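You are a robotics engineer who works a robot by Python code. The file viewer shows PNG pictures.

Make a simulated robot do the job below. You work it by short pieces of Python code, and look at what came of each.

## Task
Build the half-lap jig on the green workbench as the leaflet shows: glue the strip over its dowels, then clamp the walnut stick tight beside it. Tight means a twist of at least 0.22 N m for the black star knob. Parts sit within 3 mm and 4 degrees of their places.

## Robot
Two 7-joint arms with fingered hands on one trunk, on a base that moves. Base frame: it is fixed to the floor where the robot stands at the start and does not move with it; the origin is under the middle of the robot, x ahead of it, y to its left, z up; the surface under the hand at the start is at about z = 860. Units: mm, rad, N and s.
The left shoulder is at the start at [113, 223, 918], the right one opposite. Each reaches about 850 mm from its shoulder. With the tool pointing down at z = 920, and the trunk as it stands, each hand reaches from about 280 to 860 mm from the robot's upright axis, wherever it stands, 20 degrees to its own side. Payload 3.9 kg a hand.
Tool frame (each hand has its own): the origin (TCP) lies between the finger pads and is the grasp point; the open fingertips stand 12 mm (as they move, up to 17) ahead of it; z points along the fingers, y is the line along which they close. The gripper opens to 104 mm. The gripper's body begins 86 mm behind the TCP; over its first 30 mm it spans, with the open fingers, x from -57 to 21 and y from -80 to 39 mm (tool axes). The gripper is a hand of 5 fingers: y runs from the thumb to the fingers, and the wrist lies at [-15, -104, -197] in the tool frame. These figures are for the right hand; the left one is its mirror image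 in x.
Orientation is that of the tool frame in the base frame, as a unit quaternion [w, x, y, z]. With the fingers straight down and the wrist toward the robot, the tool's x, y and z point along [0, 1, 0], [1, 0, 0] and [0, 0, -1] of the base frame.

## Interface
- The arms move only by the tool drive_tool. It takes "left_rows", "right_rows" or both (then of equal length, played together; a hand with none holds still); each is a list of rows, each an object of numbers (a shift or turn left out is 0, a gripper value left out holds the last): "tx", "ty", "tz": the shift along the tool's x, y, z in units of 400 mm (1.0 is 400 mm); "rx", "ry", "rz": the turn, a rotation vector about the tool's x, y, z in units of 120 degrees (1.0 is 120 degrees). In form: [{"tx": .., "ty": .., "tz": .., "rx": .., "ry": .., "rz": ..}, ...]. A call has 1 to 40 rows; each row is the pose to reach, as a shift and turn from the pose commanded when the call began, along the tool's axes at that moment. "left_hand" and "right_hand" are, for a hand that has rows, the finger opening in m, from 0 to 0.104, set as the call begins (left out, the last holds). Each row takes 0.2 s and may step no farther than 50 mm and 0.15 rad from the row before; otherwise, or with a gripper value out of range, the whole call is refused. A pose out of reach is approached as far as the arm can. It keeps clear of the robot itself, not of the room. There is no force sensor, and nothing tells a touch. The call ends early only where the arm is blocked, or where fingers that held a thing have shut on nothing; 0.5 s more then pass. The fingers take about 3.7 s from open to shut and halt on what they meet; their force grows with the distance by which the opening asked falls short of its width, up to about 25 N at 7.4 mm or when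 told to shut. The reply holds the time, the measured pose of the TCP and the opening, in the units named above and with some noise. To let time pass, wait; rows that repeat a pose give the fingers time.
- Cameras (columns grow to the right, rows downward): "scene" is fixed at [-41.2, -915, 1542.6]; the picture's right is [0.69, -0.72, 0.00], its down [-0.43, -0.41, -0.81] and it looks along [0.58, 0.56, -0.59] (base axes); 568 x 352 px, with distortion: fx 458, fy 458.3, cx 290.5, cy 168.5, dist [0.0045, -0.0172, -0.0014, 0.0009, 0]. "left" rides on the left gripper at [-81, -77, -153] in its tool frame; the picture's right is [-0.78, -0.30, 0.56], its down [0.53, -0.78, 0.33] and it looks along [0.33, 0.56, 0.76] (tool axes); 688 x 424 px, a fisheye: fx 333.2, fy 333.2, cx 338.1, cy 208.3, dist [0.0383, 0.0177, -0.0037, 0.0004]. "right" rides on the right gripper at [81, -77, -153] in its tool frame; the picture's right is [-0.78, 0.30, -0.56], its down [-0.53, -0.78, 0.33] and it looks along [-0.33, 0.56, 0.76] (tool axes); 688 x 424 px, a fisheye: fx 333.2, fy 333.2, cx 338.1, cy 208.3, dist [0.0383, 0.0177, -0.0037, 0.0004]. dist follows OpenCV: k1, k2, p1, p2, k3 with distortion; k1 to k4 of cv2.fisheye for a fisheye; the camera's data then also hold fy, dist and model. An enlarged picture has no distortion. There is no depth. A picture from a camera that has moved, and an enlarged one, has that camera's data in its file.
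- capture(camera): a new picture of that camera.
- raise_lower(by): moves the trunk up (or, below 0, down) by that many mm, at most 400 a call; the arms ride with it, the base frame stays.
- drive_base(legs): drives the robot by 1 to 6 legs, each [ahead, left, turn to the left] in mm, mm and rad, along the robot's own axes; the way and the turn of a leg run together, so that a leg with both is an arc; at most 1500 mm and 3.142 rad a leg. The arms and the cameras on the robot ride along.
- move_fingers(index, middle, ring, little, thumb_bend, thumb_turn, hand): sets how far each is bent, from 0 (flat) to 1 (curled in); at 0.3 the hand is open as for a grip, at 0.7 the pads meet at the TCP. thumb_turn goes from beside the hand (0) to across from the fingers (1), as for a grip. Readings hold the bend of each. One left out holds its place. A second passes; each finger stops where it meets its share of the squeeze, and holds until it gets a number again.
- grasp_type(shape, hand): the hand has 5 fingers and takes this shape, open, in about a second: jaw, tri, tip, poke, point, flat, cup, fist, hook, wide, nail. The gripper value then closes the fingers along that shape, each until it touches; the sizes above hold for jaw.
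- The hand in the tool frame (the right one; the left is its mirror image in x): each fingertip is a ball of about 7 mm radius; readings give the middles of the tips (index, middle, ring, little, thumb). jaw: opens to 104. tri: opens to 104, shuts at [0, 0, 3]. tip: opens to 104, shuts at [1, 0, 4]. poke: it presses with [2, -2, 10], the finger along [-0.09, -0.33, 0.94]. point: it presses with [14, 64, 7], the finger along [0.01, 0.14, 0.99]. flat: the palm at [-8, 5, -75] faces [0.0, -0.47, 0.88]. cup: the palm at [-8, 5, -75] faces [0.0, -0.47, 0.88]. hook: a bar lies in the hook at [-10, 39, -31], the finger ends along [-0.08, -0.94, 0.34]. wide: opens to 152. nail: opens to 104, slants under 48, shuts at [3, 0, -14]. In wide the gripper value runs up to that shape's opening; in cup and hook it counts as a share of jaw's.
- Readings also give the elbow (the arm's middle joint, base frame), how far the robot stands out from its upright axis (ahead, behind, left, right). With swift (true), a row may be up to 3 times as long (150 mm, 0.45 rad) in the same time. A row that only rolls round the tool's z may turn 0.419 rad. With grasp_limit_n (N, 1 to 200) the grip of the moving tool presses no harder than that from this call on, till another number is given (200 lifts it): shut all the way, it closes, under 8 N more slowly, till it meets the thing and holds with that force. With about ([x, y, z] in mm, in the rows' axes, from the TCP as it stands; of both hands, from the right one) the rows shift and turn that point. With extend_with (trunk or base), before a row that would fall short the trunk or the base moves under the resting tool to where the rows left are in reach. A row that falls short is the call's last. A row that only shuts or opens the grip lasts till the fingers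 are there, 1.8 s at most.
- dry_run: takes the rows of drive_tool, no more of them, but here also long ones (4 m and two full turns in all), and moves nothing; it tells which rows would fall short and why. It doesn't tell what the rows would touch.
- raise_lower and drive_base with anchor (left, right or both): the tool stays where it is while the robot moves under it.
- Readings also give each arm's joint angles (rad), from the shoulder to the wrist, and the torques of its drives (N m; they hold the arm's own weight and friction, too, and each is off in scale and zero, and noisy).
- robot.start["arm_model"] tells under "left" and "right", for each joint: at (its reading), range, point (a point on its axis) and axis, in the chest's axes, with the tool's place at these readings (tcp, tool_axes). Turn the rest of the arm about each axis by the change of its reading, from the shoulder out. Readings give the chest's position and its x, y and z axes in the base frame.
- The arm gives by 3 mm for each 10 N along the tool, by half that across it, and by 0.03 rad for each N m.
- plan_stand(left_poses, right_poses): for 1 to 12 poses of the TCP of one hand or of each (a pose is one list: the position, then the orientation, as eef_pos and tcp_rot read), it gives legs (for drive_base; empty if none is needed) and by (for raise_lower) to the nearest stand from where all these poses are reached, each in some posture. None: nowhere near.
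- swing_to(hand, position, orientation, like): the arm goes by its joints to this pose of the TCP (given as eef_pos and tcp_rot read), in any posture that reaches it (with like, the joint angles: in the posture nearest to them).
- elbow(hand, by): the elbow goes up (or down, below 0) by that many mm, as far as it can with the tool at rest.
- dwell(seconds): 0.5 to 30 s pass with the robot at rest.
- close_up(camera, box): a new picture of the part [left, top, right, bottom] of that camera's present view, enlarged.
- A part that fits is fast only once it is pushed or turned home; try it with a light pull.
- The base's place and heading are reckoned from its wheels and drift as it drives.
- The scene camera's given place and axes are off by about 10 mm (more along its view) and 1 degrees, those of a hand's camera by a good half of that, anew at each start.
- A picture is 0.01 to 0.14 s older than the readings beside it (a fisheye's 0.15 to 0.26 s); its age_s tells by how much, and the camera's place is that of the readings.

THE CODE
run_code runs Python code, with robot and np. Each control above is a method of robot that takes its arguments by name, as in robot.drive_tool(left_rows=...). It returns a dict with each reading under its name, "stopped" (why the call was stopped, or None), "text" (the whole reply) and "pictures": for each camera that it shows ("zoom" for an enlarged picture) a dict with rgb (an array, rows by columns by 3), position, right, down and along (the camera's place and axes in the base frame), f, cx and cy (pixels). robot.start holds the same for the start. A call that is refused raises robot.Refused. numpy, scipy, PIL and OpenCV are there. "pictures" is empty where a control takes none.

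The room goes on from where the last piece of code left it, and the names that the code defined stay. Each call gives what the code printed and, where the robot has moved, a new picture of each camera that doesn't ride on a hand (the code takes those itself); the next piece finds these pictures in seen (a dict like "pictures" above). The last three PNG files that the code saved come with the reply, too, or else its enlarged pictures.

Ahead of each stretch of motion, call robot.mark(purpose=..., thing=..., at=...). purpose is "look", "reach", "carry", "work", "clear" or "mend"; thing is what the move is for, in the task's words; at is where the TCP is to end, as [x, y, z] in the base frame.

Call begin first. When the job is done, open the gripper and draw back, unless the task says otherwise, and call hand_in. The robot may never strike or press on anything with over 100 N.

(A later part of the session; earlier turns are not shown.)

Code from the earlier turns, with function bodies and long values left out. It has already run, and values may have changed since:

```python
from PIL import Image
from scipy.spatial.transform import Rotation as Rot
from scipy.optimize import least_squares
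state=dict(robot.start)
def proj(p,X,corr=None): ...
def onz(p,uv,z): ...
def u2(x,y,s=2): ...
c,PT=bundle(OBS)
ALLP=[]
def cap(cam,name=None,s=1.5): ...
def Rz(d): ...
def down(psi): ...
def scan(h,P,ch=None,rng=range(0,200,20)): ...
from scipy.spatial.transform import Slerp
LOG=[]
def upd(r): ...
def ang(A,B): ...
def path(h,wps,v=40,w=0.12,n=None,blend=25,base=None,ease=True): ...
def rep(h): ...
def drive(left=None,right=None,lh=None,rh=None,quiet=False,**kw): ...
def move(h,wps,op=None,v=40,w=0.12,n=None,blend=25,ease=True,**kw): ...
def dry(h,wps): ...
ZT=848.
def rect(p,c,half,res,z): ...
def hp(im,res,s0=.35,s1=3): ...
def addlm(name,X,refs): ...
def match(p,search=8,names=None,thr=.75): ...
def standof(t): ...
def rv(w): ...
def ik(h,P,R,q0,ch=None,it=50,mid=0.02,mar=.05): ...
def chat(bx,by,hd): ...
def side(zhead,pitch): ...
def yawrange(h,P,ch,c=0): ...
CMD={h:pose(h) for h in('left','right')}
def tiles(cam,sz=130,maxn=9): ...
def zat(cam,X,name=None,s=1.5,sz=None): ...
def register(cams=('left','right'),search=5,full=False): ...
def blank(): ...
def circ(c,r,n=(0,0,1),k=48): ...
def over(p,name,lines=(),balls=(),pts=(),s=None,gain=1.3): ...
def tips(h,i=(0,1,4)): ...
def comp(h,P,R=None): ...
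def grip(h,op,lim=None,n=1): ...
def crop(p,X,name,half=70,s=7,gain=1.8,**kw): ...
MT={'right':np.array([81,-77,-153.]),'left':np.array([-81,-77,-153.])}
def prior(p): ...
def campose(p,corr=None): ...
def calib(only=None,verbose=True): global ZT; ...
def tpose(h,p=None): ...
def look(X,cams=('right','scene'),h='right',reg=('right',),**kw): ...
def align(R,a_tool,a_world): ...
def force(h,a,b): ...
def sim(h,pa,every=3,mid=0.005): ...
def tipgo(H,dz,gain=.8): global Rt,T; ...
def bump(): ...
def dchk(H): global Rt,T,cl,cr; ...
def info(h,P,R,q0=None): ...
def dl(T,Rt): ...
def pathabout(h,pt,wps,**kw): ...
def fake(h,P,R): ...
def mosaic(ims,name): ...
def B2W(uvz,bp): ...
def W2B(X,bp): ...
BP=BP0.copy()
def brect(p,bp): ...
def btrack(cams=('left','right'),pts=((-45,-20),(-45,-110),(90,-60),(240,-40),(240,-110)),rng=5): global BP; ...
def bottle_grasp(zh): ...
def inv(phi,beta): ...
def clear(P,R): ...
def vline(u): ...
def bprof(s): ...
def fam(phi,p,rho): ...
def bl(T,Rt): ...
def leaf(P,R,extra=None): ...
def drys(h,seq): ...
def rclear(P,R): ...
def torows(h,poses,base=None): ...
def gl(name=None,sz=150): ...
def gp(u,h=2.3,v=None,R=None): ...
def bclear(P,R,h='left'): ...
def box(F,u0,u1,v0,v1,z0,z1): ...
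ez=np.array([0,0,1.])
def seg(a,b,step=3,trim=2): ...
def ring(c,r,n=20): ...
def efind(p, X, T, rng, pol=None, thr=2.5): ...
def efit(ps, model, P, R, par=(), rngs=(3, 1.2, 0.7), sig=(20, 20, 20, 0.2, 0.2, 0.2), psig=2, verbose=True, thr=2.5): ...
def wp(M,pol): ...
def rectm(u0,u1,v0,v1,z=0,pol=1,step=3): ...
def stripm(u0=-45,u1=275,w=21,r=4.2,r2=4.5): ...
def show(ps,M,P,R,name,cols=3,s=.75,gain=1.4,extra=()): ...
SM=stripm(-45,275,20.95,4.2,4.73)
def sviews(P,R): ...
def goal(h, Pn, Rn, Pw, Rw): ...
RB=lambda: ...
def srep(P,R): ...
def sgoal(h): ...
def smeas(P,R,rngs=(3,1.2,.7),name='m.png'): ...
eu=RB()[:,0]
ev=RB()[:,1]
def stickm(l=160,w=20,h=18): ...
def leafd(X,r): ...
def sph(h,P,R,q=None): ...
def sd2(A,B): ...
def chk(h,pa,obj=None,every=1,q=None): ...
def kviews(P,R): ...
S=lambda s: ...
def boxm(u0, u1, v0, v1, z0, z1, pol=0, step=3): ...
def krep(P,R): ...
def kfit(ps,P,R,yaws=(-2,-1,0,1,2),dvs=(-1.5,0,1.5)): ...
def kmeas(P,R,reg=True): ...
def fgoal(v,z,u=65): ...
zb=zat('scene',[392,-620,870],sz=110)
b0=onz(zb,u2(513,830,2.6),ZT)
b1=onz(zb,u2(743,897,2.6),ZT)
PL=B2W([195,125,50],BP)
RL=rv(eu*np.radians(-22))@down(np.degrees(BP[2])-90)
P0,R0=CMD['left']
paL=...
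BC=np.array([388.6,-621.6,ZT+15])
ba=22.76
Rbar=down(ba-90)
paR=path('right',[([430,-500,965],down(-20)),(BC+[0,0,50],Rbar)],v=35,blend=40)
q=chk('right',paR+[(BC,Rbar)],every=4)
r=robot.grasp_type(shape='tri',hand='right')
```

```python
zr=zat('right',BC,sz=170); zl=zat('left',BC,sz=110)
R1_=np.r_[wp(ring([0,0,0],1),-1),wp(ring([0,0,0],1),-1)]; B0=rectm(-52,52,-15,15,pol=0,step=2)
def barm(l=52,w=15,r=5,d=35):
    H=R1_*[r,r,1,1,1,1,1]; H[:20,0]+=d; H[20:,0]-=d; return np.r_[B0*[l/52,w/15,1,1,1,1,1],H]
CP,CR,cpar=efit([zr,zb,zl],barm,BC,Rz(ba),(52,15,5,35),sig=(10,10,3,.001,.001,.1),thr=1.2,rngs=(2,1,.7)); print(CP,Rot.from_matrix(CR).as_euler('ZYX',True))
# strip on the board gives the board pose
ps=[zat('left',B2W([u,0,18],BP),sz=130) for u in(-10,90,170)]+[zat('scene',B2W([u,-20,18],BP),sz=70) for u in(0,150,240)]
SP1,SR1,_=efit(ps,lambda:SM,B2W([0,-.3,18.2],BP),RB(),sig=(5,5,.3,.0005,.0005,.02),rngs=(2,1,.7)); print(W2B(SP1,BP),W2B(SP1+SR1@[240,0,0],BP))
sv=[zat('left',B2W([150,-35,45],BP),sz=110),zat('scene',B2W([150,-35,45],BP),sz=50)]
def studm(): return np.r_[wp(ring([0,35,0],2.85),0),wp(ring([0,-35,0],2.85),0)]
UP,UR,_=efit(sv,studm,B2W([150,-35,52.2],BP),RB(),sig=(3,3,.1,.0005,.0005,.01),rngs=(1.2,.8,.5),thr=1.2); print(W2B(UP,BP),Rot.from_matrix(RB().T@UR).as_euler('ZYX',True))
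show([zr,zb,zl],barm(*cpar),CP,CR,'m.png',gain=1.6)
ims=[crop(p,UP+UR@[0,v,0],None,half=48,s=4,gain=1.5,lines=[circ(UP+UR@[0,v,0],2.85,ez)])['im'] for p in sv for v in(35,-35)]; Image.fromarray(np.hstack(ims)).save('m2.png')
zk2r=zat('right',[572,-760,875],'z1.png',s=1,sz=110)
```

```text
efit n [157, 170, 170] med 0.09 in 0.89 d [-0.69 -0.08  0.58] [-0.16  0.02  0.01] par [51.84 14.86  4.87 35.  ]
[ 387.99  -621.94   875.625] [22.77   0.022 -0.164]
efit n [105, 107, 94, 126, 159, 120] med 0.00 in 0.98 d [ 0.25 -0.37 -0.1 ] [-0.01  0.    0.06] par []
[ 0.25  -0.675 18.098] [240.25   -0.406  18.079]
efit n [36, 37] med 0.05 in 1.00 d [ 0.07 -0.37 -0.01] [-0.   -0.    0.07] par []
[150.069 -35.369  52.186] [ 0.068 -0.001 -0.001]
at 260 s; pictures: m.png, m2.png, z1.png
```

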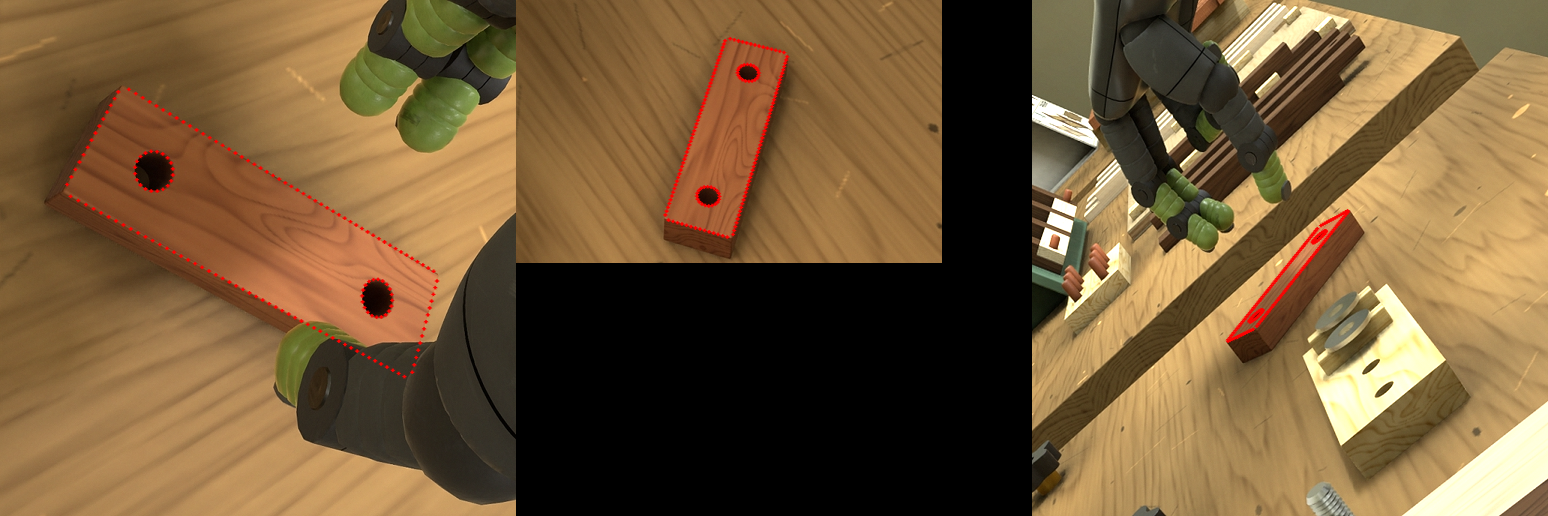

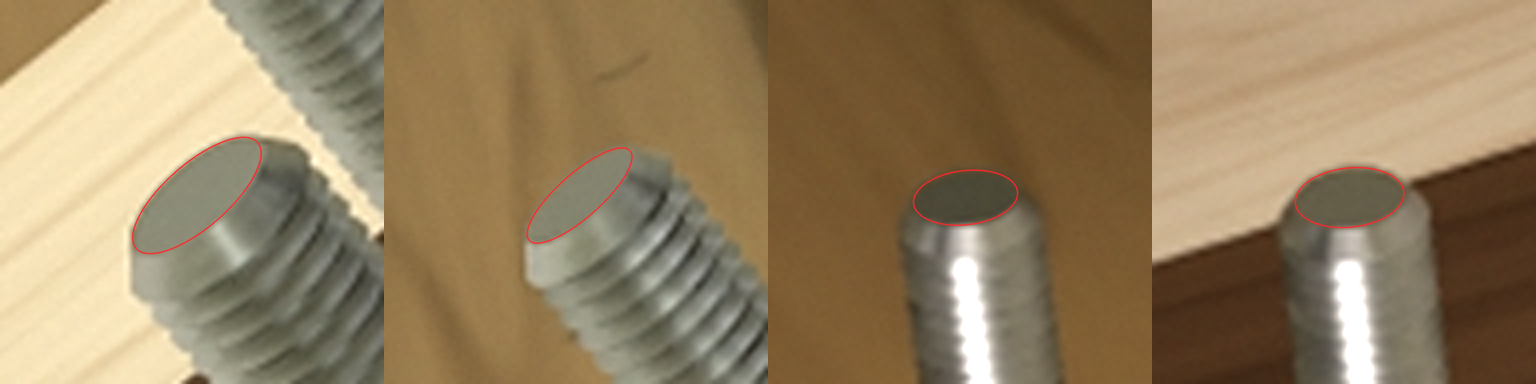

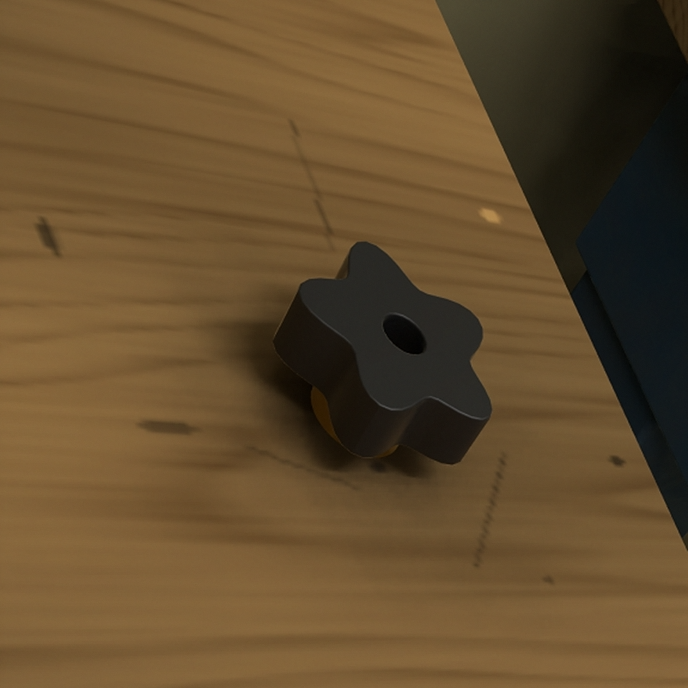

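```python
def setBP(UP,UR):
    global BP,eu,ev
    a=np.arctan2(UR[1,0],UR[0,0]); BP=np.r_[(UP-Rz(np.degrees(a))@[150,-35,0])[:2],a]; eu,ev=RB()[:,0],RB()[:,1]
setBP(UP,UR); CM=barm(*cpar); CR=Rz(22.77)
Gb=np.array([CP[0],CP[1],874.3]); Pc,_=comp('right',Gb); Pc=Gb+(Pc-Gb)*.6; print(Pc)
pa=path('right',[(Pc+[0,0,15],Rbar),(Pc,Rbar)],n=6,blend=5); drive(right=pa+[pa[-1]],grasp_limit_n=14)
register(('right',)); d=tpose('right')[0]-Gb; print(Rbar.T@d)
if abs((Rbar.T@d)[1])<3.5 and abs(d[2])<1.6:
    grip('right',0,14)
zr=zat('right',BC,'z1.png',sz=200)
```

```text
[ 388.612 -624.209  875.011]
right at [ 388.9 -623.   875.6] err [0.3 1.2 0.6] rot [0.004 0.003 0.003] open 45.1 q [ 0.272  1.454 -0.623  2.073  0.618 -1.288  1.635] t 261.3
[3, 0, 1, 1, 2, 2, 1, 0]
('right', 261.3) 10 med 0.07 bad 1 vs tcp [-1.   1.2  0.6] vs cam [-1.2  1.   0.7] [0.4 0.4 1.1]
[-0.011 -0.178 -1.861]
at 261 s; pictures: scene, z1.png
```

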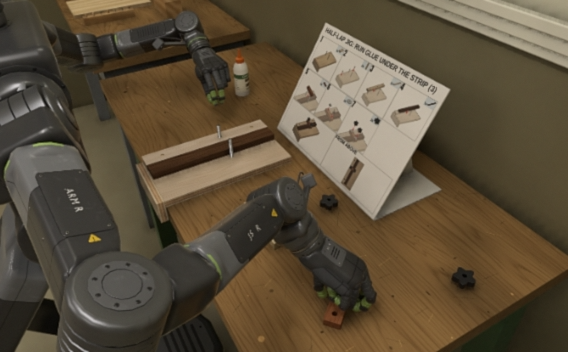

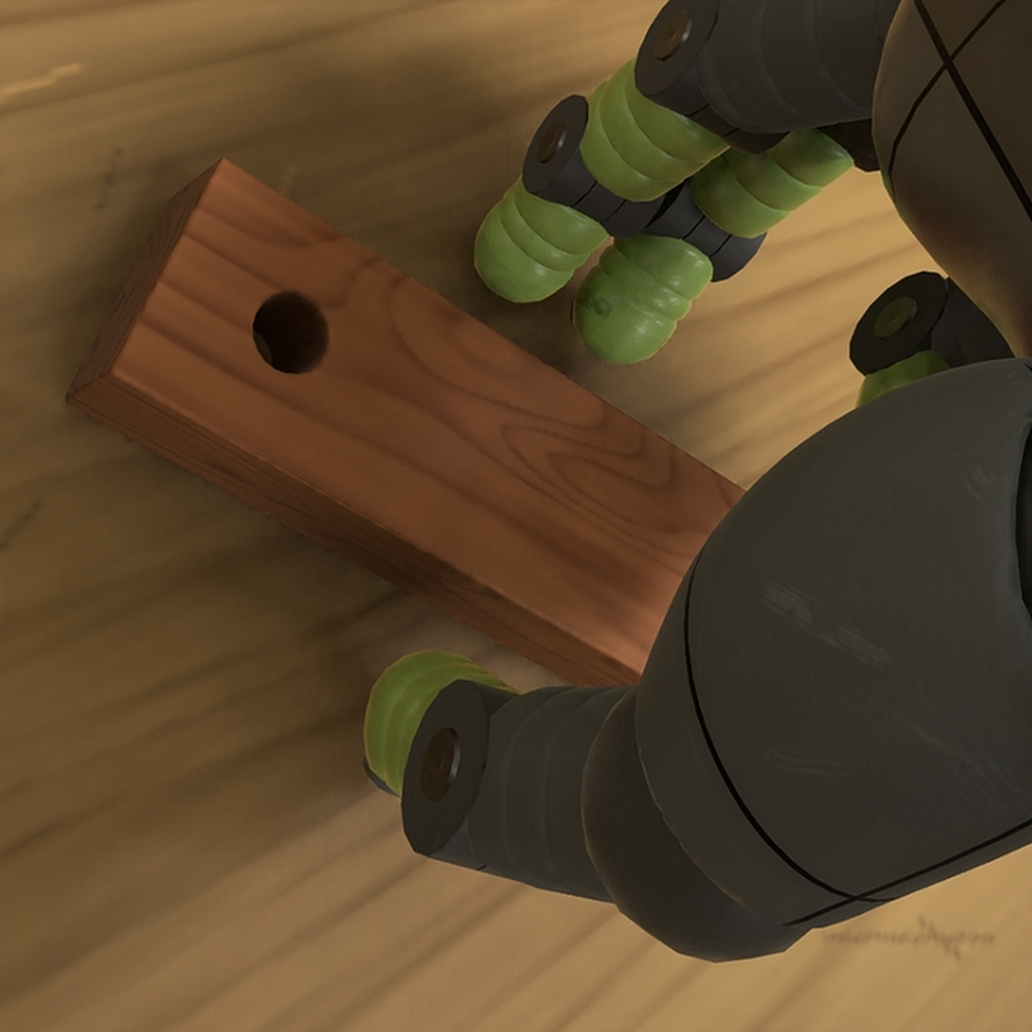

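```python
P0,R0=CMD['right']; drive(right=[(P0-[0,0,2.2],R0)],rh=38,quiet=True); grip('right',0,14)
register(('right',)); ps=[zat('right',CP,sz=200),zat('scene',CP,sz=95),zat('left',CP,sz=110)]
CP1,CR1,_=efit(ps,lambda:CM,CP,CR,thr=1.2,rngs=(3,1.5,.7)); print(tpose('right')[0]); show(ps,CM,CP1,CR1,'m.png')
P0,R0=CMD['right']; Rw=RB()@Rz(90); Pw=B2W([150,-35,52.2+16+7],BP); Pt,Rt=goal('right',CP1,CR1,Pw,Rw); print(Pt)
sl=Slerp([0,1],Rot.from_matrix([R0,Rt])); S=lambda s: sl(s).as_matrix()
pa=path('right',[(P0+[0,0,55],R0),([440,-430,970],S(.4)),(Pt+[0,0,22],Rt),(Pt,Rt)],v=34,blend=35)
CO=np.array([[*(R0.T@(CP1+CR1@[u,0,-8]-P0)),15] for u in np.linspace(-40,40,7)]); q=chk('right',pa+[(Pt-[0,0,42],Rt)],CO,3); print(drys('right',pa+[(Pt-[0,0,42],Rt)]))
```

```text
right at [ 389.9 -623.5  873.1] err [1.3 0.7 0.3] rot [0.004 0.003 0.003] open 24.7 q [ 0.271  1.447 -0.625  2.07   0.611 -1.29   1.635] t 263.2
[[8.7, 19.8, 3.9], [-8.3, 19.7, 2.9], [-24.5, -7.2, -60.0], [-36.2, -7.5, -65.6], [0.2, -19.7, 3.4]]
[3, 0, 1, 1, 2, 2, 1, 0]
('right', 263.2) 10 med 0.06 bad 2 vs tcp [-0.9  1.6 -0.3] vs cam [-2.1  1.5  0.1] [0.2 0.4 0.4]
efit n [106, 85, 143] med 0.10 in 0.73 d [ 0.15 -0.56  0.78] [-0.08 -0.39  0.36] par []
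[ 388.991 -621.893  872.844]
[ 555.28  -137.719  949.404]
0 [ 389. -624.  877.] q [ 0.27  1.45 -0.62  2.07  0.62 -1.29  1.63] e 0.0 elb 1157 | bot 659 arm 711 leaf 211 other 501 stud 352 | obj bot 744 leaf 172 other 600 stud 433 umax 588
3 [ 392. -612.  924.] q [ 0.34  1.49 -0.57  2.15  0.72 -1.38  1.59] e 0.0 elb 1173 | bot 655 arm 709 leaf 213 other 495 stud 356 | obj bot 731 leaf 174 other 582 stud 419 umax 587
6 [ 416. -522.  950.] q [ 0.49  1.29 -0.57  2.33  0.68 -1.66  1.51] e 0.0 elb 1119 | bot 582 arm 652 leaf 178 other 415 stud 290 | obj bot 639 leaf 167 other 485 stud 323 umax 578
9 [ 442. -426.  968.] q [ 0.73  0.99 -0.75  2.44  0.62 -1.94  1.47] e 0.0 elb 1066 | bot 511 arm 590 leaf 182 other 338 stud 236 | obj bot 543 leaf 183 other 382 stud 222 umax 568
12 [ 479. -332.  970.] q [ 1.09  0.76 -1.18  2.4   0.67 -1.98  1.64] e 0.0 elb 1089 | bot 439 arm 521 leaf 175 other 262 stud 161 | obj bot 445 leaf 184 other 278 stud 121 umax 568
15 [ 516. -237.  971.] q [ 1.24  0.47 -1.36  2.25  0.7  -1.96  1.69] e 0.0 elb 1103 | bot 375 arm 454 leaf 169 other 198 stud 72 | obj bot 351 leaf 183 other 176 stud 32 umax 568
18 [ 549. -154.  967.] q [ 1.34  0.24 -1.47  2.07  0.72 -1.85  1.68] e 0.0 elb 1122 | bot 287 arm 395 leaf 161 other 122 stud 38 | obj bot 274 leaf 180 other 89 stud 17 umax 568
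21 [ 555. -138.  949.] q [ 1.36  0.2  -1.55  2.02  0.72 -1.78  1.71] e 0.0 elb 1128 | bot 268 arm 378 leaf 151 other 102 stud 32 | obj bot 260 leaf 171 other 74 stud 0 umax 569
22 [ 555. -138.  907.] q [ 1.31  0.21 -1.63  1.98  0.64 -1.71  1.74] e 0.0 elb 1109 | bot 266 arm 364 leaf 132 other 98 stud 21 | obj bot 260 leaf 157 other 85 stud -13 umax 569
every row is in reach
at 263 s; pictures: scene, m.png
```

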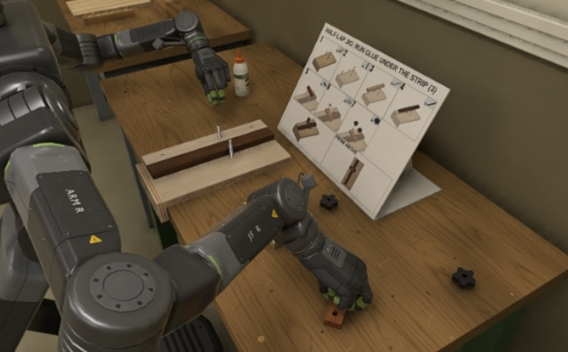

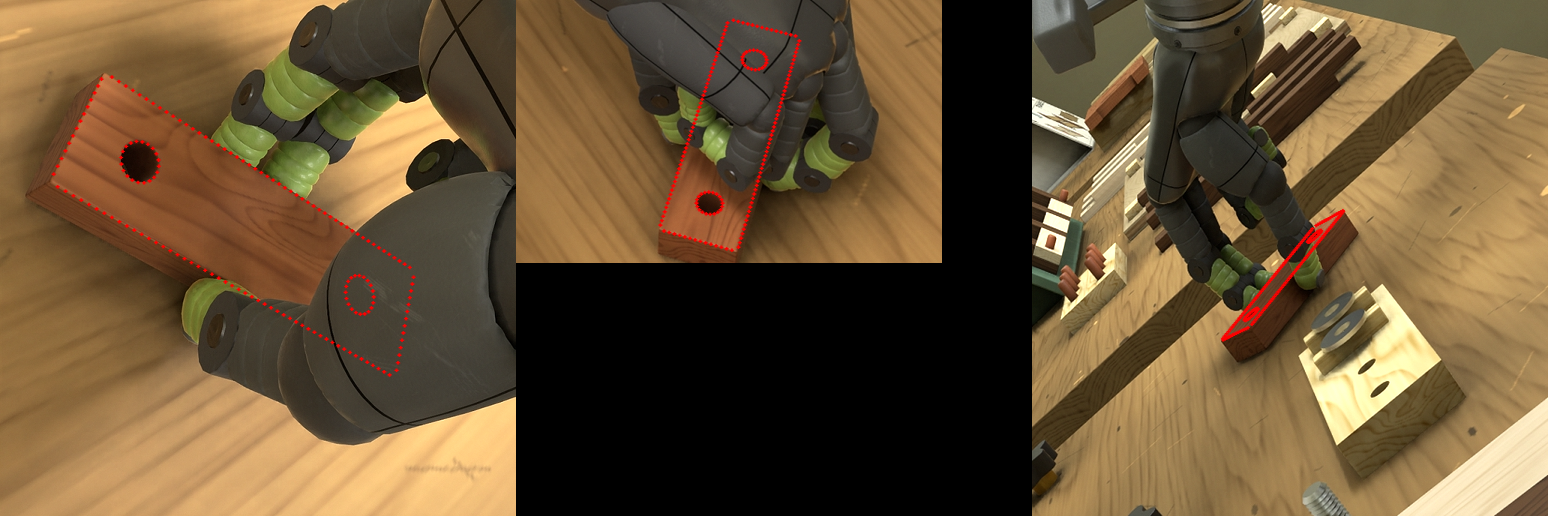

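```python
Pt,Rt=goal('right',CP+CR@[0,-.4,0],Rz(23.0),Pw,Rw); sl=Slerp([0,1],Rot.from_matrix([R0,Rt]))
pa=path('right',[(P0+[0,0,55],R0),([480,-430,970],S(.5)),(Pt+[0,0,22],Rt),(Pt,Rt)],v=34,blend=35)
robot.mark(purpose='carry',thing='clamp bar',at=[float(v) for v in Pt-[0,0,41]])
drive(right=pa+[pa[-1]])
def cmeas(P,R,rngs=(3.5,1.5,.7)):
    register(); ps=[zat('right',P+R@[15,0,0],sz=190),zat('scene',P,sz=70),zat('left',P,sz=120)]
    P1,R1,_=efit(ps,lambda:CM,P,R,thr=1.2,rngs=rngs); show(ps,CM,P1,R1,'m.png')
    print('ypr',Rot.from_matrix(Rw.T@R1).as_euler('ZYX',True).round(2),[W2B(P1+R1@[d,0,-16],BP).round(2) for d in(35,-35)]); return P1,R1
CP1,CR1=cmeas(Pw,Rw)
```

```text
right at [ 555.  -137.   949.4] err [-0.5  0.6 -0.8] rot [-0.003  0.    -0.002] open 23.9 q [ 1.395  0.204 -1.578  2.033  0.738 -1.759  1.749] t 269.0
[5, 21, 0, 1, 2, 1, 3, 2, 0]
('left', 269.0) 30 med 0.03 bad 1 vs tcp [0.2 0.8 0.1] vs cam [ 0.8  0.6 -0.3] [-0.2  0.1  0.1]
('right', 269.0) 5 med 0.05 bad 0 vs tcp [ 0.5  1.5 -0.3] vs cam [-1.2  0.4  0.3] [0.8 0.1 1. ]
efit n [95, 14, 160] med 0.13 in 0.74 d [ 1.03 -1.35 -0.76] [ 0.23 -0.66 -1.07] par []
ypr [-1.07 -0.66  0.23] [array([151.95,   1.21,  58.84]), array([150.64, -68.77,  58.03])]
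at 269 s; pictures: scene, m.png
```

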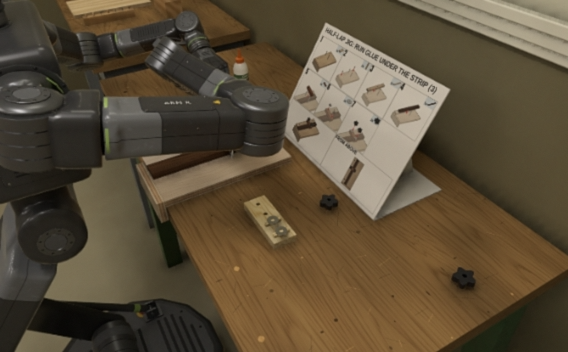

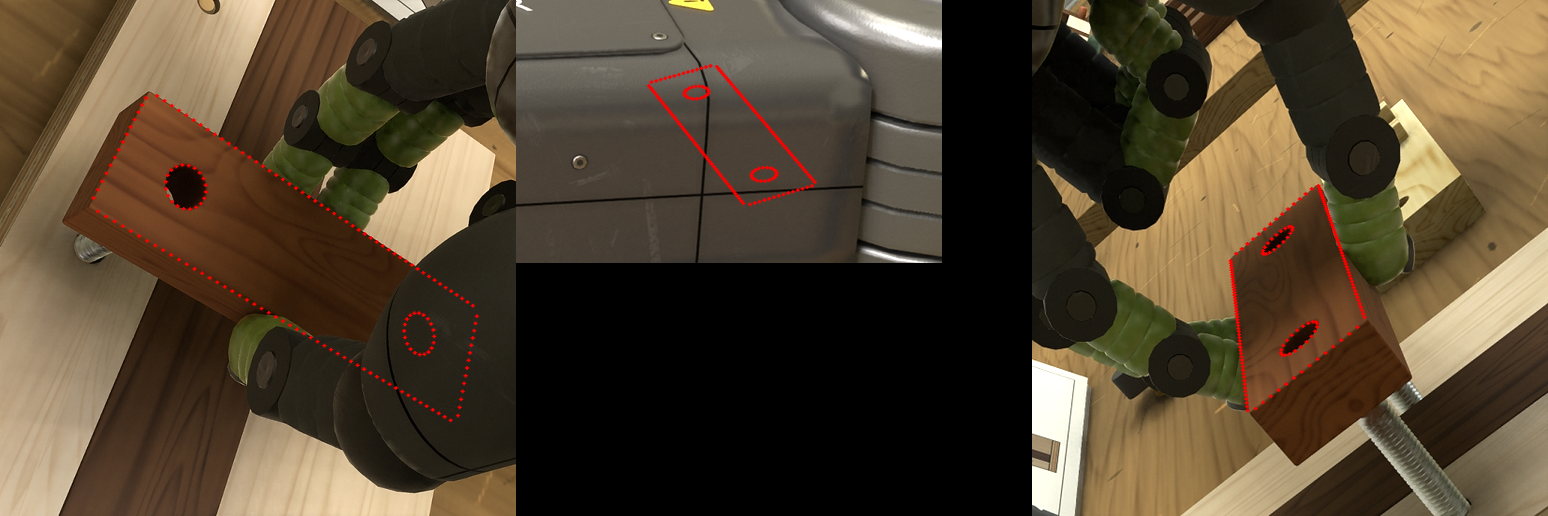

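```python
Pw=B2W([150,-35,47+16],BP); Pt,Rt=goal('right',CP1,CR1,Pw,Rw); print(Pt-CMD['right'][0])
drive(right=[(Pt+[0,0,d],Rt) for d in(10.5,9.5,8,6,4,2,0,0)])
def cmeas(P,R,rngs=(3.5,1.5,.7)):
    register(); ps=[zat('right',P+R@[15,0,0],sz=190),zat('left',P,sz=120)]
    P1,R1,_=efit(ps,lambda:CM,P,R,thr=1.2,rngs=rngs); show(ps,CM,P1,R1,'m.png',cols=2,s=1)
    print('ypr',Rot.from_matrix(Rw.T@R1).as_euler('ZYX',True).round(2),[W2B(P1+R1@[d,0,-16],BP).round(2) for d in(35,-35)]); return P1,R1
CP1,CR1=cmeas(Pw,Rw)
```

```text
[ -1.575  -0.596 -11.419]
right at [ 554.7 -138.8  940.4] err [ 0.8 -0.6  1.6] rot [-0.001  0.001 -0.001] open 23.9 q [ 1.382  0.211 -1.599  2.03   0.717 -1.742  1.733] t 270.8
[3, 20, 0, 1, 2, 1, 3, 2, 0]
('left', 270.8) 27 med 0.04 bad 1 vs tcp [-0.1  0.5  0.3] vs cam [ 0.6  0.3 -0. ] [-0.4 -0.2  0.1]
('right', 270.8) 5 med 0.04 bad 0 vs tcp [ 0.3  1.1 -0.7] vs cam [-0.3 -0.3  1.2] [ 1.  -0.3 -0.1]
efit n [65, 104] med 0.08 in 0.76 d [ 3.47 -0.28  2.36] [-9.93 -4.67  1.97] par []
ypr [  2.37  -4.48 -10.03] [array([151.57,   4.68,  52.38]), array([154.46, -65.05,  46.92])]
at 271 s; pictures: scene, m.png
```

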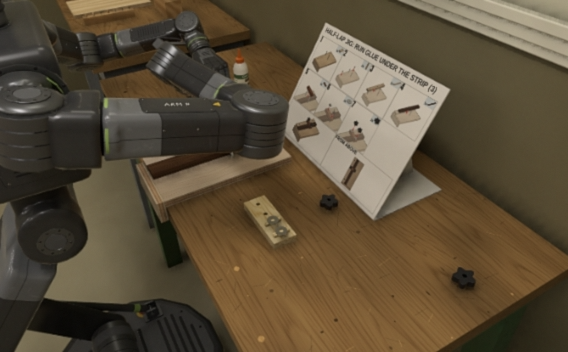

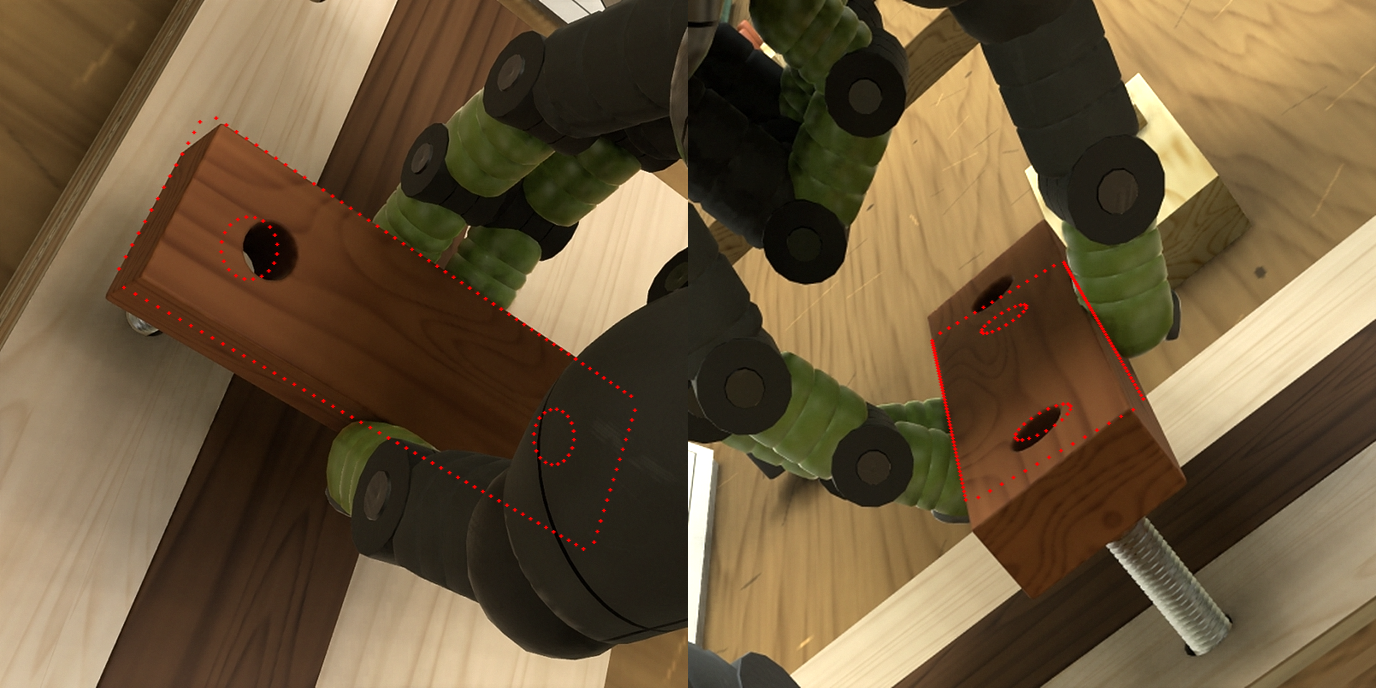

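```python
ps=ALLP[-2:]
def pnp(obs,P,R):
    f=lambda x: np.concatenate([proj(p,P+x[:3]+R@rv(x[3:])@np.array(X,float))-uv for p,uv,X in obs]); o=least_squares(f,np.zeros(6),x_scale='jac'); print('pnp rms',np.sqrt(np.mean(o.fun**2))); return P+o.x[:3],R@rv(o.x[3:])
obs=[(ps[0],uv,X) for uv,X in(((221,124),(52,-15,0)),((143,275),(52,15,0)),((270,250),(35,0,0)),((107,296),(52,15,-16)))]+[(ps[1],np.array(uv)-[688,0],X) for uv,X in(((972,527),(52,-15,0)),((1131,406),(52,15,0)),((928,316),(-52,-15,0)),((1045,219),(-52,15,0)),((1036,428),(35,0,0)),((993,293),(-35,0,0)),((1186,480),(52,15,-16)),((1031,599),(52,-15,-16)))]
P1,R1=pnp(obs,Pw,Rw)
def crep(P1,R1): print('ypr',Rot.from_matrix(Rw.T@R1).as_euler('ZYX',True).round(2),[W2B(P1+R1@[d,0,-16],BP).round(2) for d in(35,-35)])
crep(P1,R1); CP1,CR1,_=efit(ps,lambda:CM,P1,R1,thr=1.0,rngs=(.8,.6)); crep(CP1,CR1)
sp=[zat('left',B2W([u,0,18],BP),sz=130) for u in(-10,90,170)]+[zat('scene',B2W([0,-20,18],BP),sz=70),zat('right',B2W([240,0,18],BP),sz=150)]
a,b,_=efit(sp,lambda:SM,SP1,SR1,sig=(5,5,.3,.0005,.0005,.02),rngs=(2,1,.7))
show(ps,CM,CP1,CR1,'m.png',cols=2,s=1,extra=[circ(B2W([150,v,52.2],BP),2.85,ez) for v in(0,-70)]); print(force('right',LOG[-2],LOG[-1]),tpose('right')[0]-CMD['right'][0])
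```

```text
pnp rms 2.4282985284265926
ypr [-0.09 -0.4  -0.16] [array([151.  ,  -0.86,  50.67]), array([150.89, -70.86,  50.18])]
efit n [87, 158] med 0.10 in 0.86 d [ 0.24 -0.04 -0.08] [ 0.1   0.42 -0.07] par []
ypr [-0.17  0.02 -0.06] [array([151.07,  -0.73,  50.34]), array([150.86, -70.73,  50.36])]
efit n [103, 100, 88, 41, 100] med 0.05 in 0.94 d [-0.06  0.04 -0.03] [-0.01 -0.06  0.07] par []
(array([-1.1, -1.7, -1.1]), array([-0.64,  0.86, -0.75,  0.1 ,  0.06, -0.25, -0.09])) [1.123 0.449 0.927]
at 271 s; pictures: m.png
```

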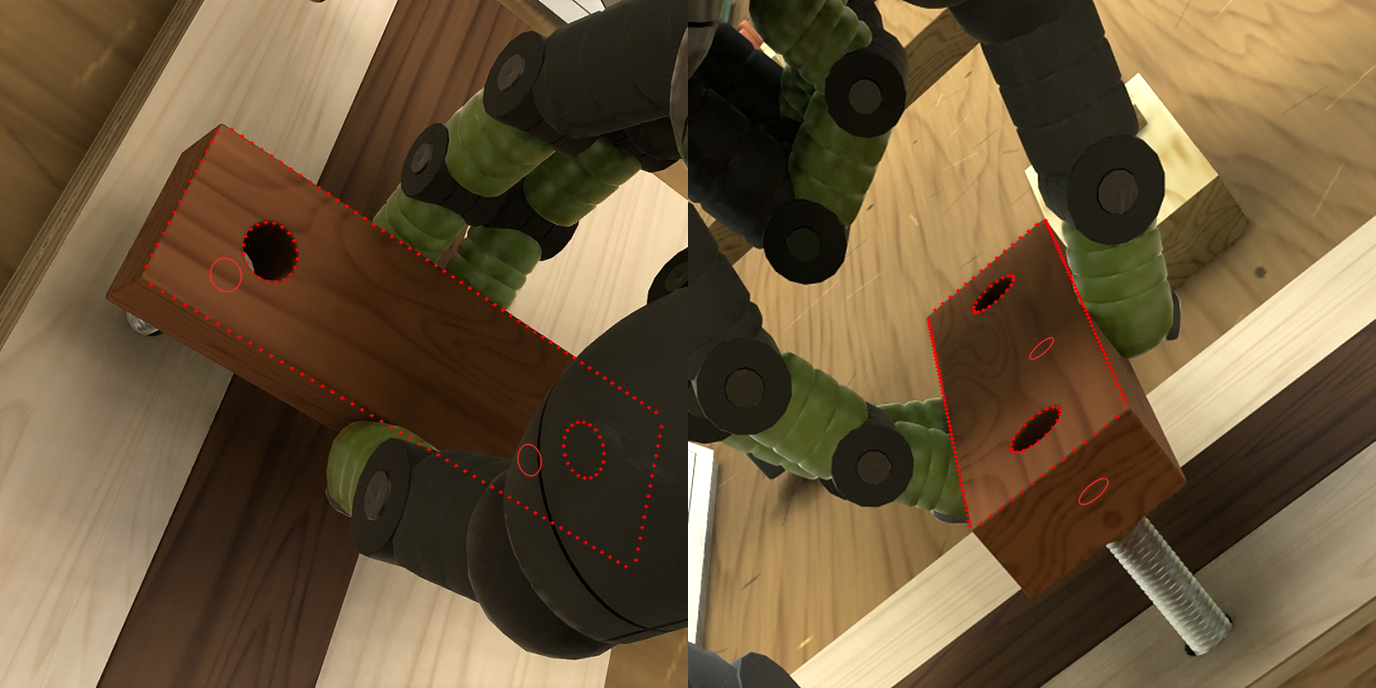

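```python
P0,R0=CMD['right']; Pt=P0-eu*.9+ev*.7
drive(right=[(Pt-[0,0,d],R0) for d in(0,1,3,6,9,11)])
def cmeas(P,R):
    register(); ps=[zat('right',P+R@[15,0,0],sz=190),zat('left',P,sz=120)]
    T,Rr=tpose('right'); P=T+Rr@CIN[0]; R=Rr@CIN[1]
    P1,R1,_=efit(ps,lambda:CM,P,R,thr=1.0,rngs=(1.5,1,.6)); show(ps,CM,P1,R1,'m.png',cols=2,s=1); crep(P1,R1); return P1,R1
T,Rr=tpose('right',ps[0]); CIN=(Rr.T@(CP1-T),Rr.T@CR1)
CP1,CR1=cmeas(B2W([150,-35,55],BP),Rw)
```

```text
right at [ 553.9 -139.1  928. ] err [ 0.6 -1.8  0.2] rot [-0.003  0.001 -0.001] open 23.9 q [ 1.361  0.209 -1.618  2.023  0.689 -1.731  1.738] t 272.2
[2, 19, 0, 1, 2, 1, 3, 2]
('left', 272.2) 25 med 0.06 bad 1 vs tcp [0.2 0.7 0.1] vs cam [ 0.8  0.5 -0.3] [-0.3  0.2  0.1]
('right', 272.2) 5 med 0.04 bad 1 vs tcp [0.2 2.  0.4] vs cam [-0.6 -0.2  1.4] [ 2.8 -0.6  0.7]
efit n [97, 161] med 0.06 in 0.85 d [-0.07 -0.04  0.27] [0.36 0.22 0.25] par []
ypr [0.05 0.23 0.27] [array([149.81,  -0.49,  39.22]), array([149.87, -70.49,  39.5 ])]
at 272 s; pictures: scene, m.png
```

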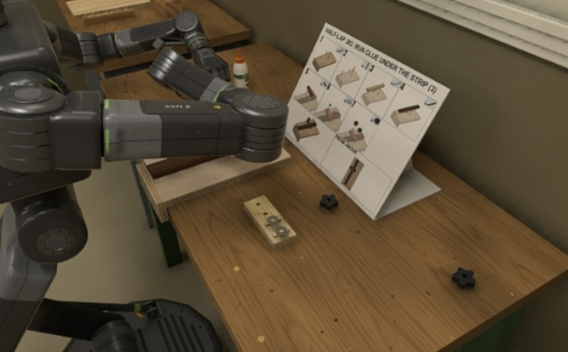

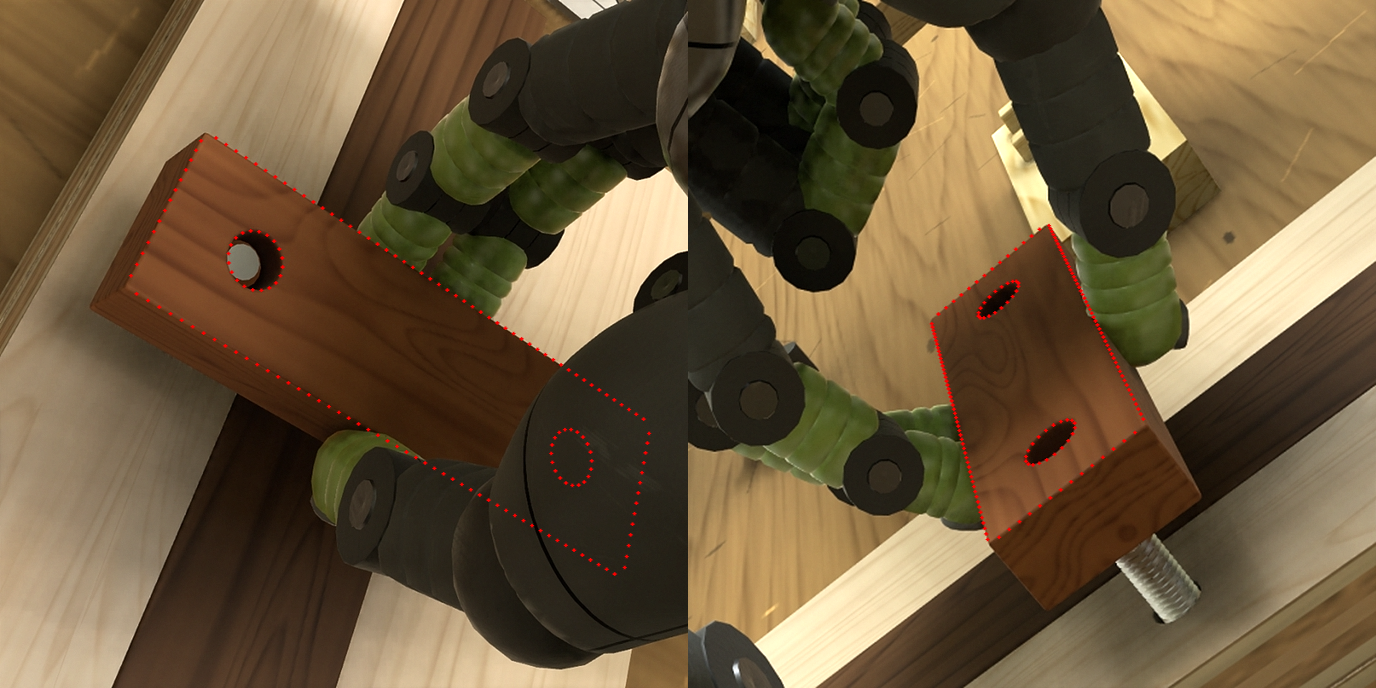

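```python
P0,R0=CMD['right']; Pt=P0+ev*.4
drive(right=[(Pt-[0,0,d],R0) for d in(3,8,13,17,19.3,20.2,20.2)])
CP1,CR1=cmeas(B2W([150,-35,35],BP),Rw); print([W2B(c,BP).round(1) for c,r in tips('right')])
zw=zat('scene',(PT['W1']+PT['W2'])/2,'z1.png',s=2.4,sz=60)
```

```text
right at [ 554.  -136.3  909.5] err [0.6 0.6 1.9] rot [-0.004  0.003 -0.004] open 23.9 q [ 1.342  0.204 -1.66   2.002  0.654 -1.7    1.758] t 273.6
[0, 18, 0, 1, 2, 1, 2]
('left', 273.6) 22 med 0.03 bad 1 vs tcp [0.1 0.8 0.1] vs cam [ 0.9  0.6 -0.3] [-0.4 -0.   0.2]
('right', 273.6) 2 med 0.05 bad 0 vs tcp [ 0.1 -0.5 -0.9] vs cam [-0.8  0.6  0.6] [0.  0.2 0.7]
efit n [94, 141] med 0.10 in 0.84 d [-0.74 -0.36 -0.8 ] [-0.57 -0.19  1.46] par []
ypr [ 1.2   0.02 -0.65] [array([149.54,  -0.89,  18.49]), array([151.  , -70.87,  18.52])]
[array([169.7, -25.8,  27.5]), array([170.3, -43.1,  27.5]), array([130.9, -36.5,  27. ])]
at 274 s; pictures: scene, m.png, z1.png
```

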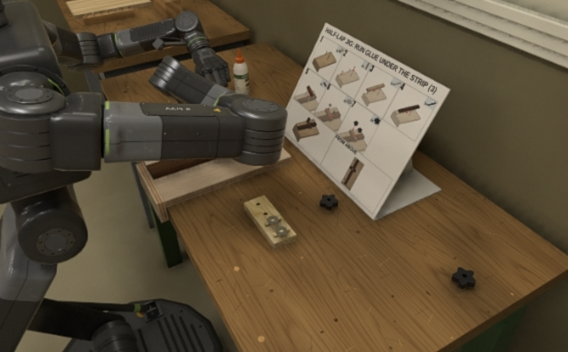

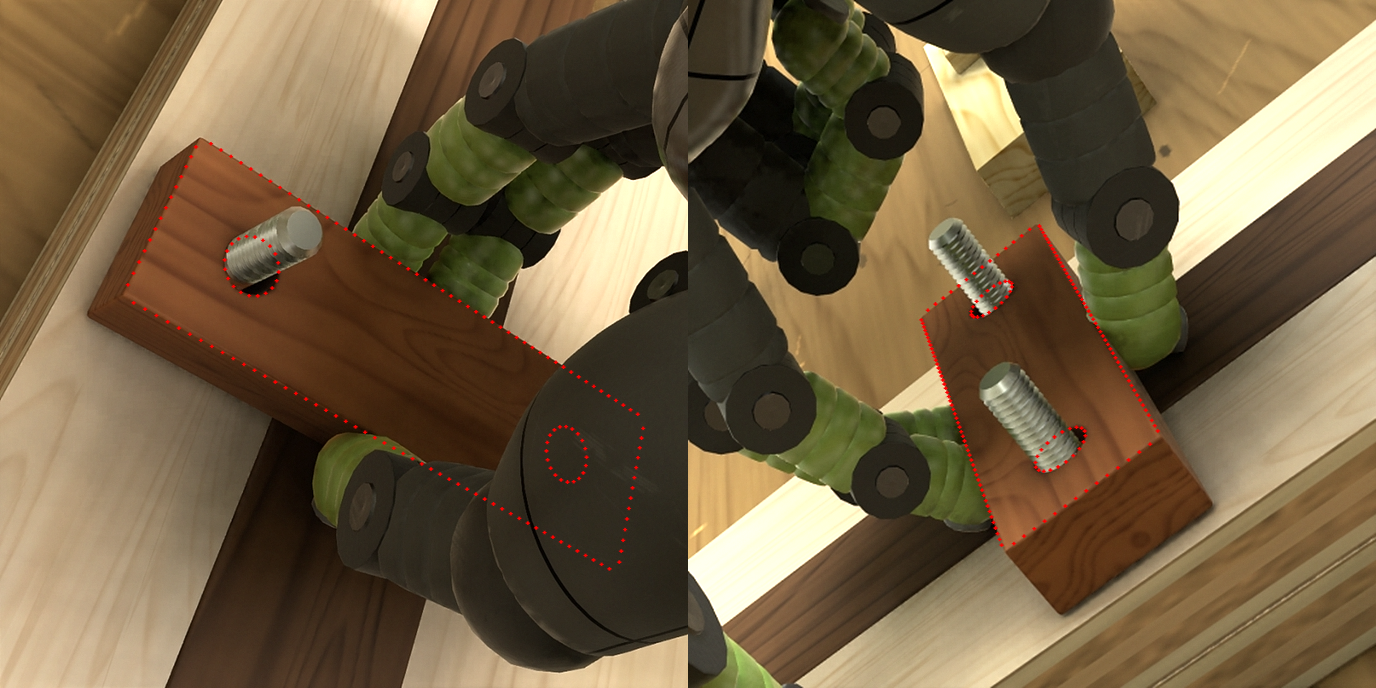

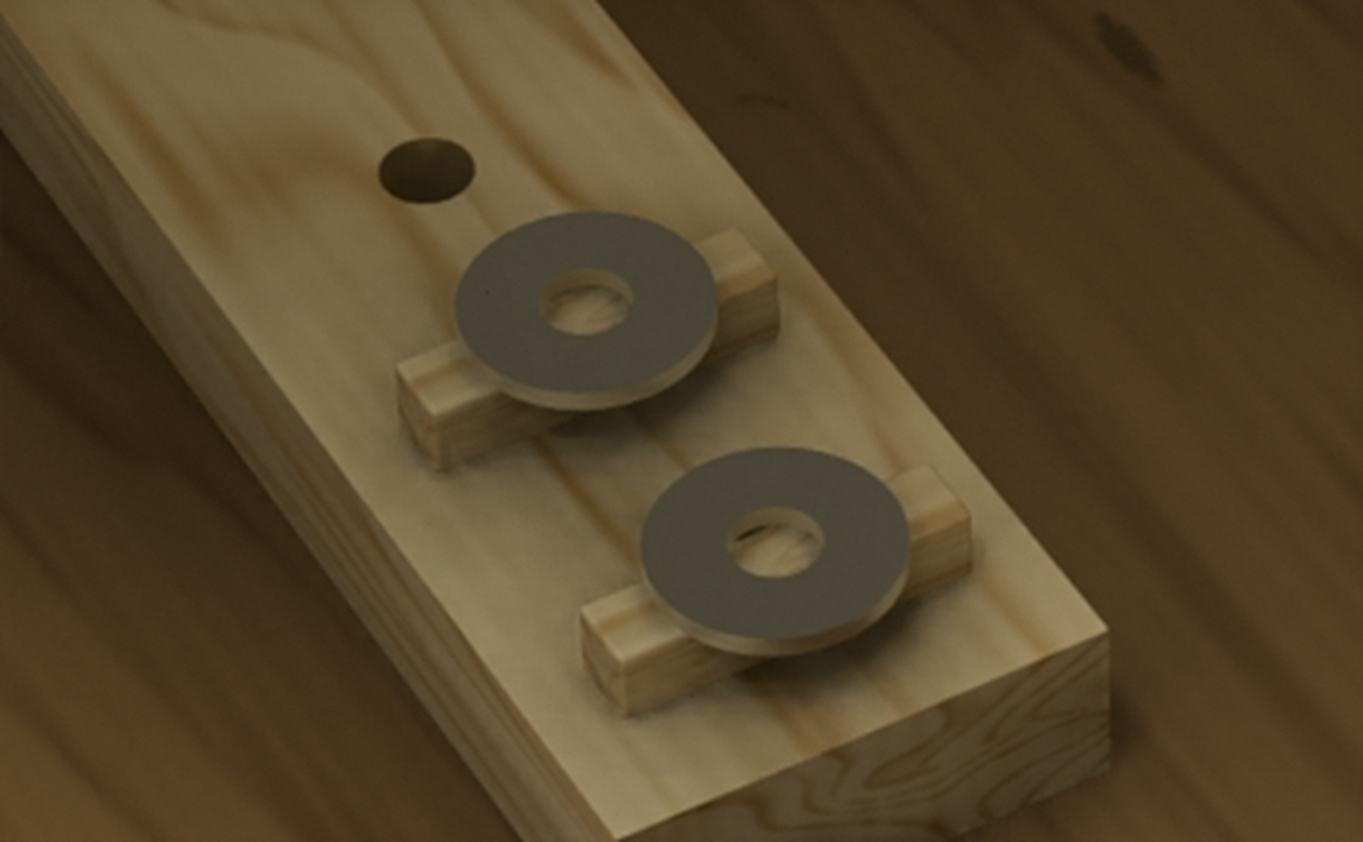

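```python
P0,R0=CMD['right']
robot.mark(purpose='clear',thing='clamp bar',at=[float(v) for v in P0+[0,0,50]])
grip('right',42)
W1,W2=PT['W1'].copy(),PT['W2'].copy(); print(W1,W2)
WM=np.r_[wp(ring([0,0,0],12,40),0),wp(ring([0,0,0],4.3,20),0)]
W1=efit([zw],lambda:WM,W1,np.eye(3),sig=(5,5,.05,1e-4,1e-4,1e-4),rngs=(1.2,.8,.5),thr=1)[0]; W2=efit([zw],lambda:WM,W2,np.eye(3),sig=(5,5,.05,1e-4,1e-4,1e-4),rngs=(1.2,.8,.5),thr=1)[0]; print(W1,W2)
wa=np.degrees(np.arctan2(*(W1-W2)[[1,0]])); Rwa=down(wa-43); print(wa)
pa=path('right',[(P0+[0,0,55],R0),(W1+[10,30,70],Rwa),(W1+[0,0,45],Rwa)],v=34,blend=25); chk('right',pa,every=3)
robot.mark(purpose='reach',thing='washer',at=[float(v) for v in W1+[0,0,3]])
drive(right=pa)
r=robot.grasp_type(shape='tip',hand='right'); upd(r); print(state['right_fingertips'])
P0,R0=CMD['right']; pa=path('right',[(W1+[0,0,20],Rwa)],n=12); drive(right=pa,rh=35); print(state['right_fingertips'])
pr=cap('right','a_right.png'); pl=cap('left','a_left.png')
```

```text
right at [ 552.9 -135.9  909.3] err [-0.5  1.   1.7] rot [-0.002 -0.    -0.001] open 43.3 q [ 1.34   0.204 -1.662  2.002  0.654 -1.698  1.758] t 275.1
[[9.5, 27.8, 4.4], [-7.3, 27.8, 3.7], [-25.1, -6.1, -58.3], [-37.5, -8.5, -64.0], [-0.1, -31.0, 2.6]]
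[ 441.323 -409.565  887.677] [ 430.175 -443.79   887.617]
efit n [59] med 0.01 in 1.00 d [ 0.18  0.22 -0.  ] [-0.  0. -0.] par []
efit n [60] med 0.01 in 0.98 d [ 0.3   0.24 -0.  ] [-0.  0. -0.] par []
[ 441.503 -409.341  887.676] [ 430.477 -443.545  887.616]
72.13204647365292
0 [ 553. -137.  913.] q [ 1.35  0.21 -1.66  2.01  0.66 -1.69  1.76] e 0.0 elb 1123 | bot 266 arm 368 leaf 136 other 99 stud 20
3 [ 542. -163.  962.] q [ 1.46  0.33 -1.6   2.14  0.79 -1.66  1.68] e 0.0 elb 1161 | bot 293 arm 411 leaf 163 other 127 stud 29
6 [ 505. -251.  960.] q [ 1.48  0.78 -1.64  2.35  0.8  -1.3   1.28] e 0.0 elb 1175 | bot 375 arm 504 leaf 166 other 211 stud 69
9 [ 468. -340.  958.] q [ 1.51  1.21 -1.67  2.35  1.08 -0.9   0.59] e 0.0 elb 1190 | bot 461 arm 599 leaf 168 other 297 stud 147
12 [ 443. -405.  936.] q [ 1.46  1.41 -1.69  2.24  1.38 -0.74  0.03] e 0.0 elb 1192 | bot 525 arm 659 leaf 161 other 364 stud 204
13 [ 442. -409.  933.] q [ 1.44  1.42 -1.68  2.23  1.39 -0.73  0.01] e 0.0 elb 1191 | bot 530 arm 662 leaf 159 other 369 stud 208
right at [ 441.4 -410.5  932.1] err [-0.1 -1.2 -0.6] rot [ 0.001  0.002 -0.001] open 42.0 q [ 1.388  1.419 -1.614  2.234  1.382 -0.749  0.017] t 279.1
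[[0.6, 57.2, 2.9], [-8.7, -4.7, -43.4], [-24.6, -7.1, -54.5], [-36.0, -9.0, -62.0], [0.1, -58.7, 2.7]]
right at [ 441.2 -408.1  908.7] err [-0.3  1.2  1. ] rot [ 0.002 -0.001 -0.001] open 33.0 q [ 1.33   1.398 -1.642  2.211  1.309 -0.688  0.04 ] t 284.2
[[0.2, 24.9, 4.1], [-8.4, -4.1, -47.5], [-24.6, -7.1, -54.5], [-37.6, -8.4, -61.4], [-0.3, -25.6, 2.7]]
at 284 s; pictures: scene, a_right.png, a_left.png
```

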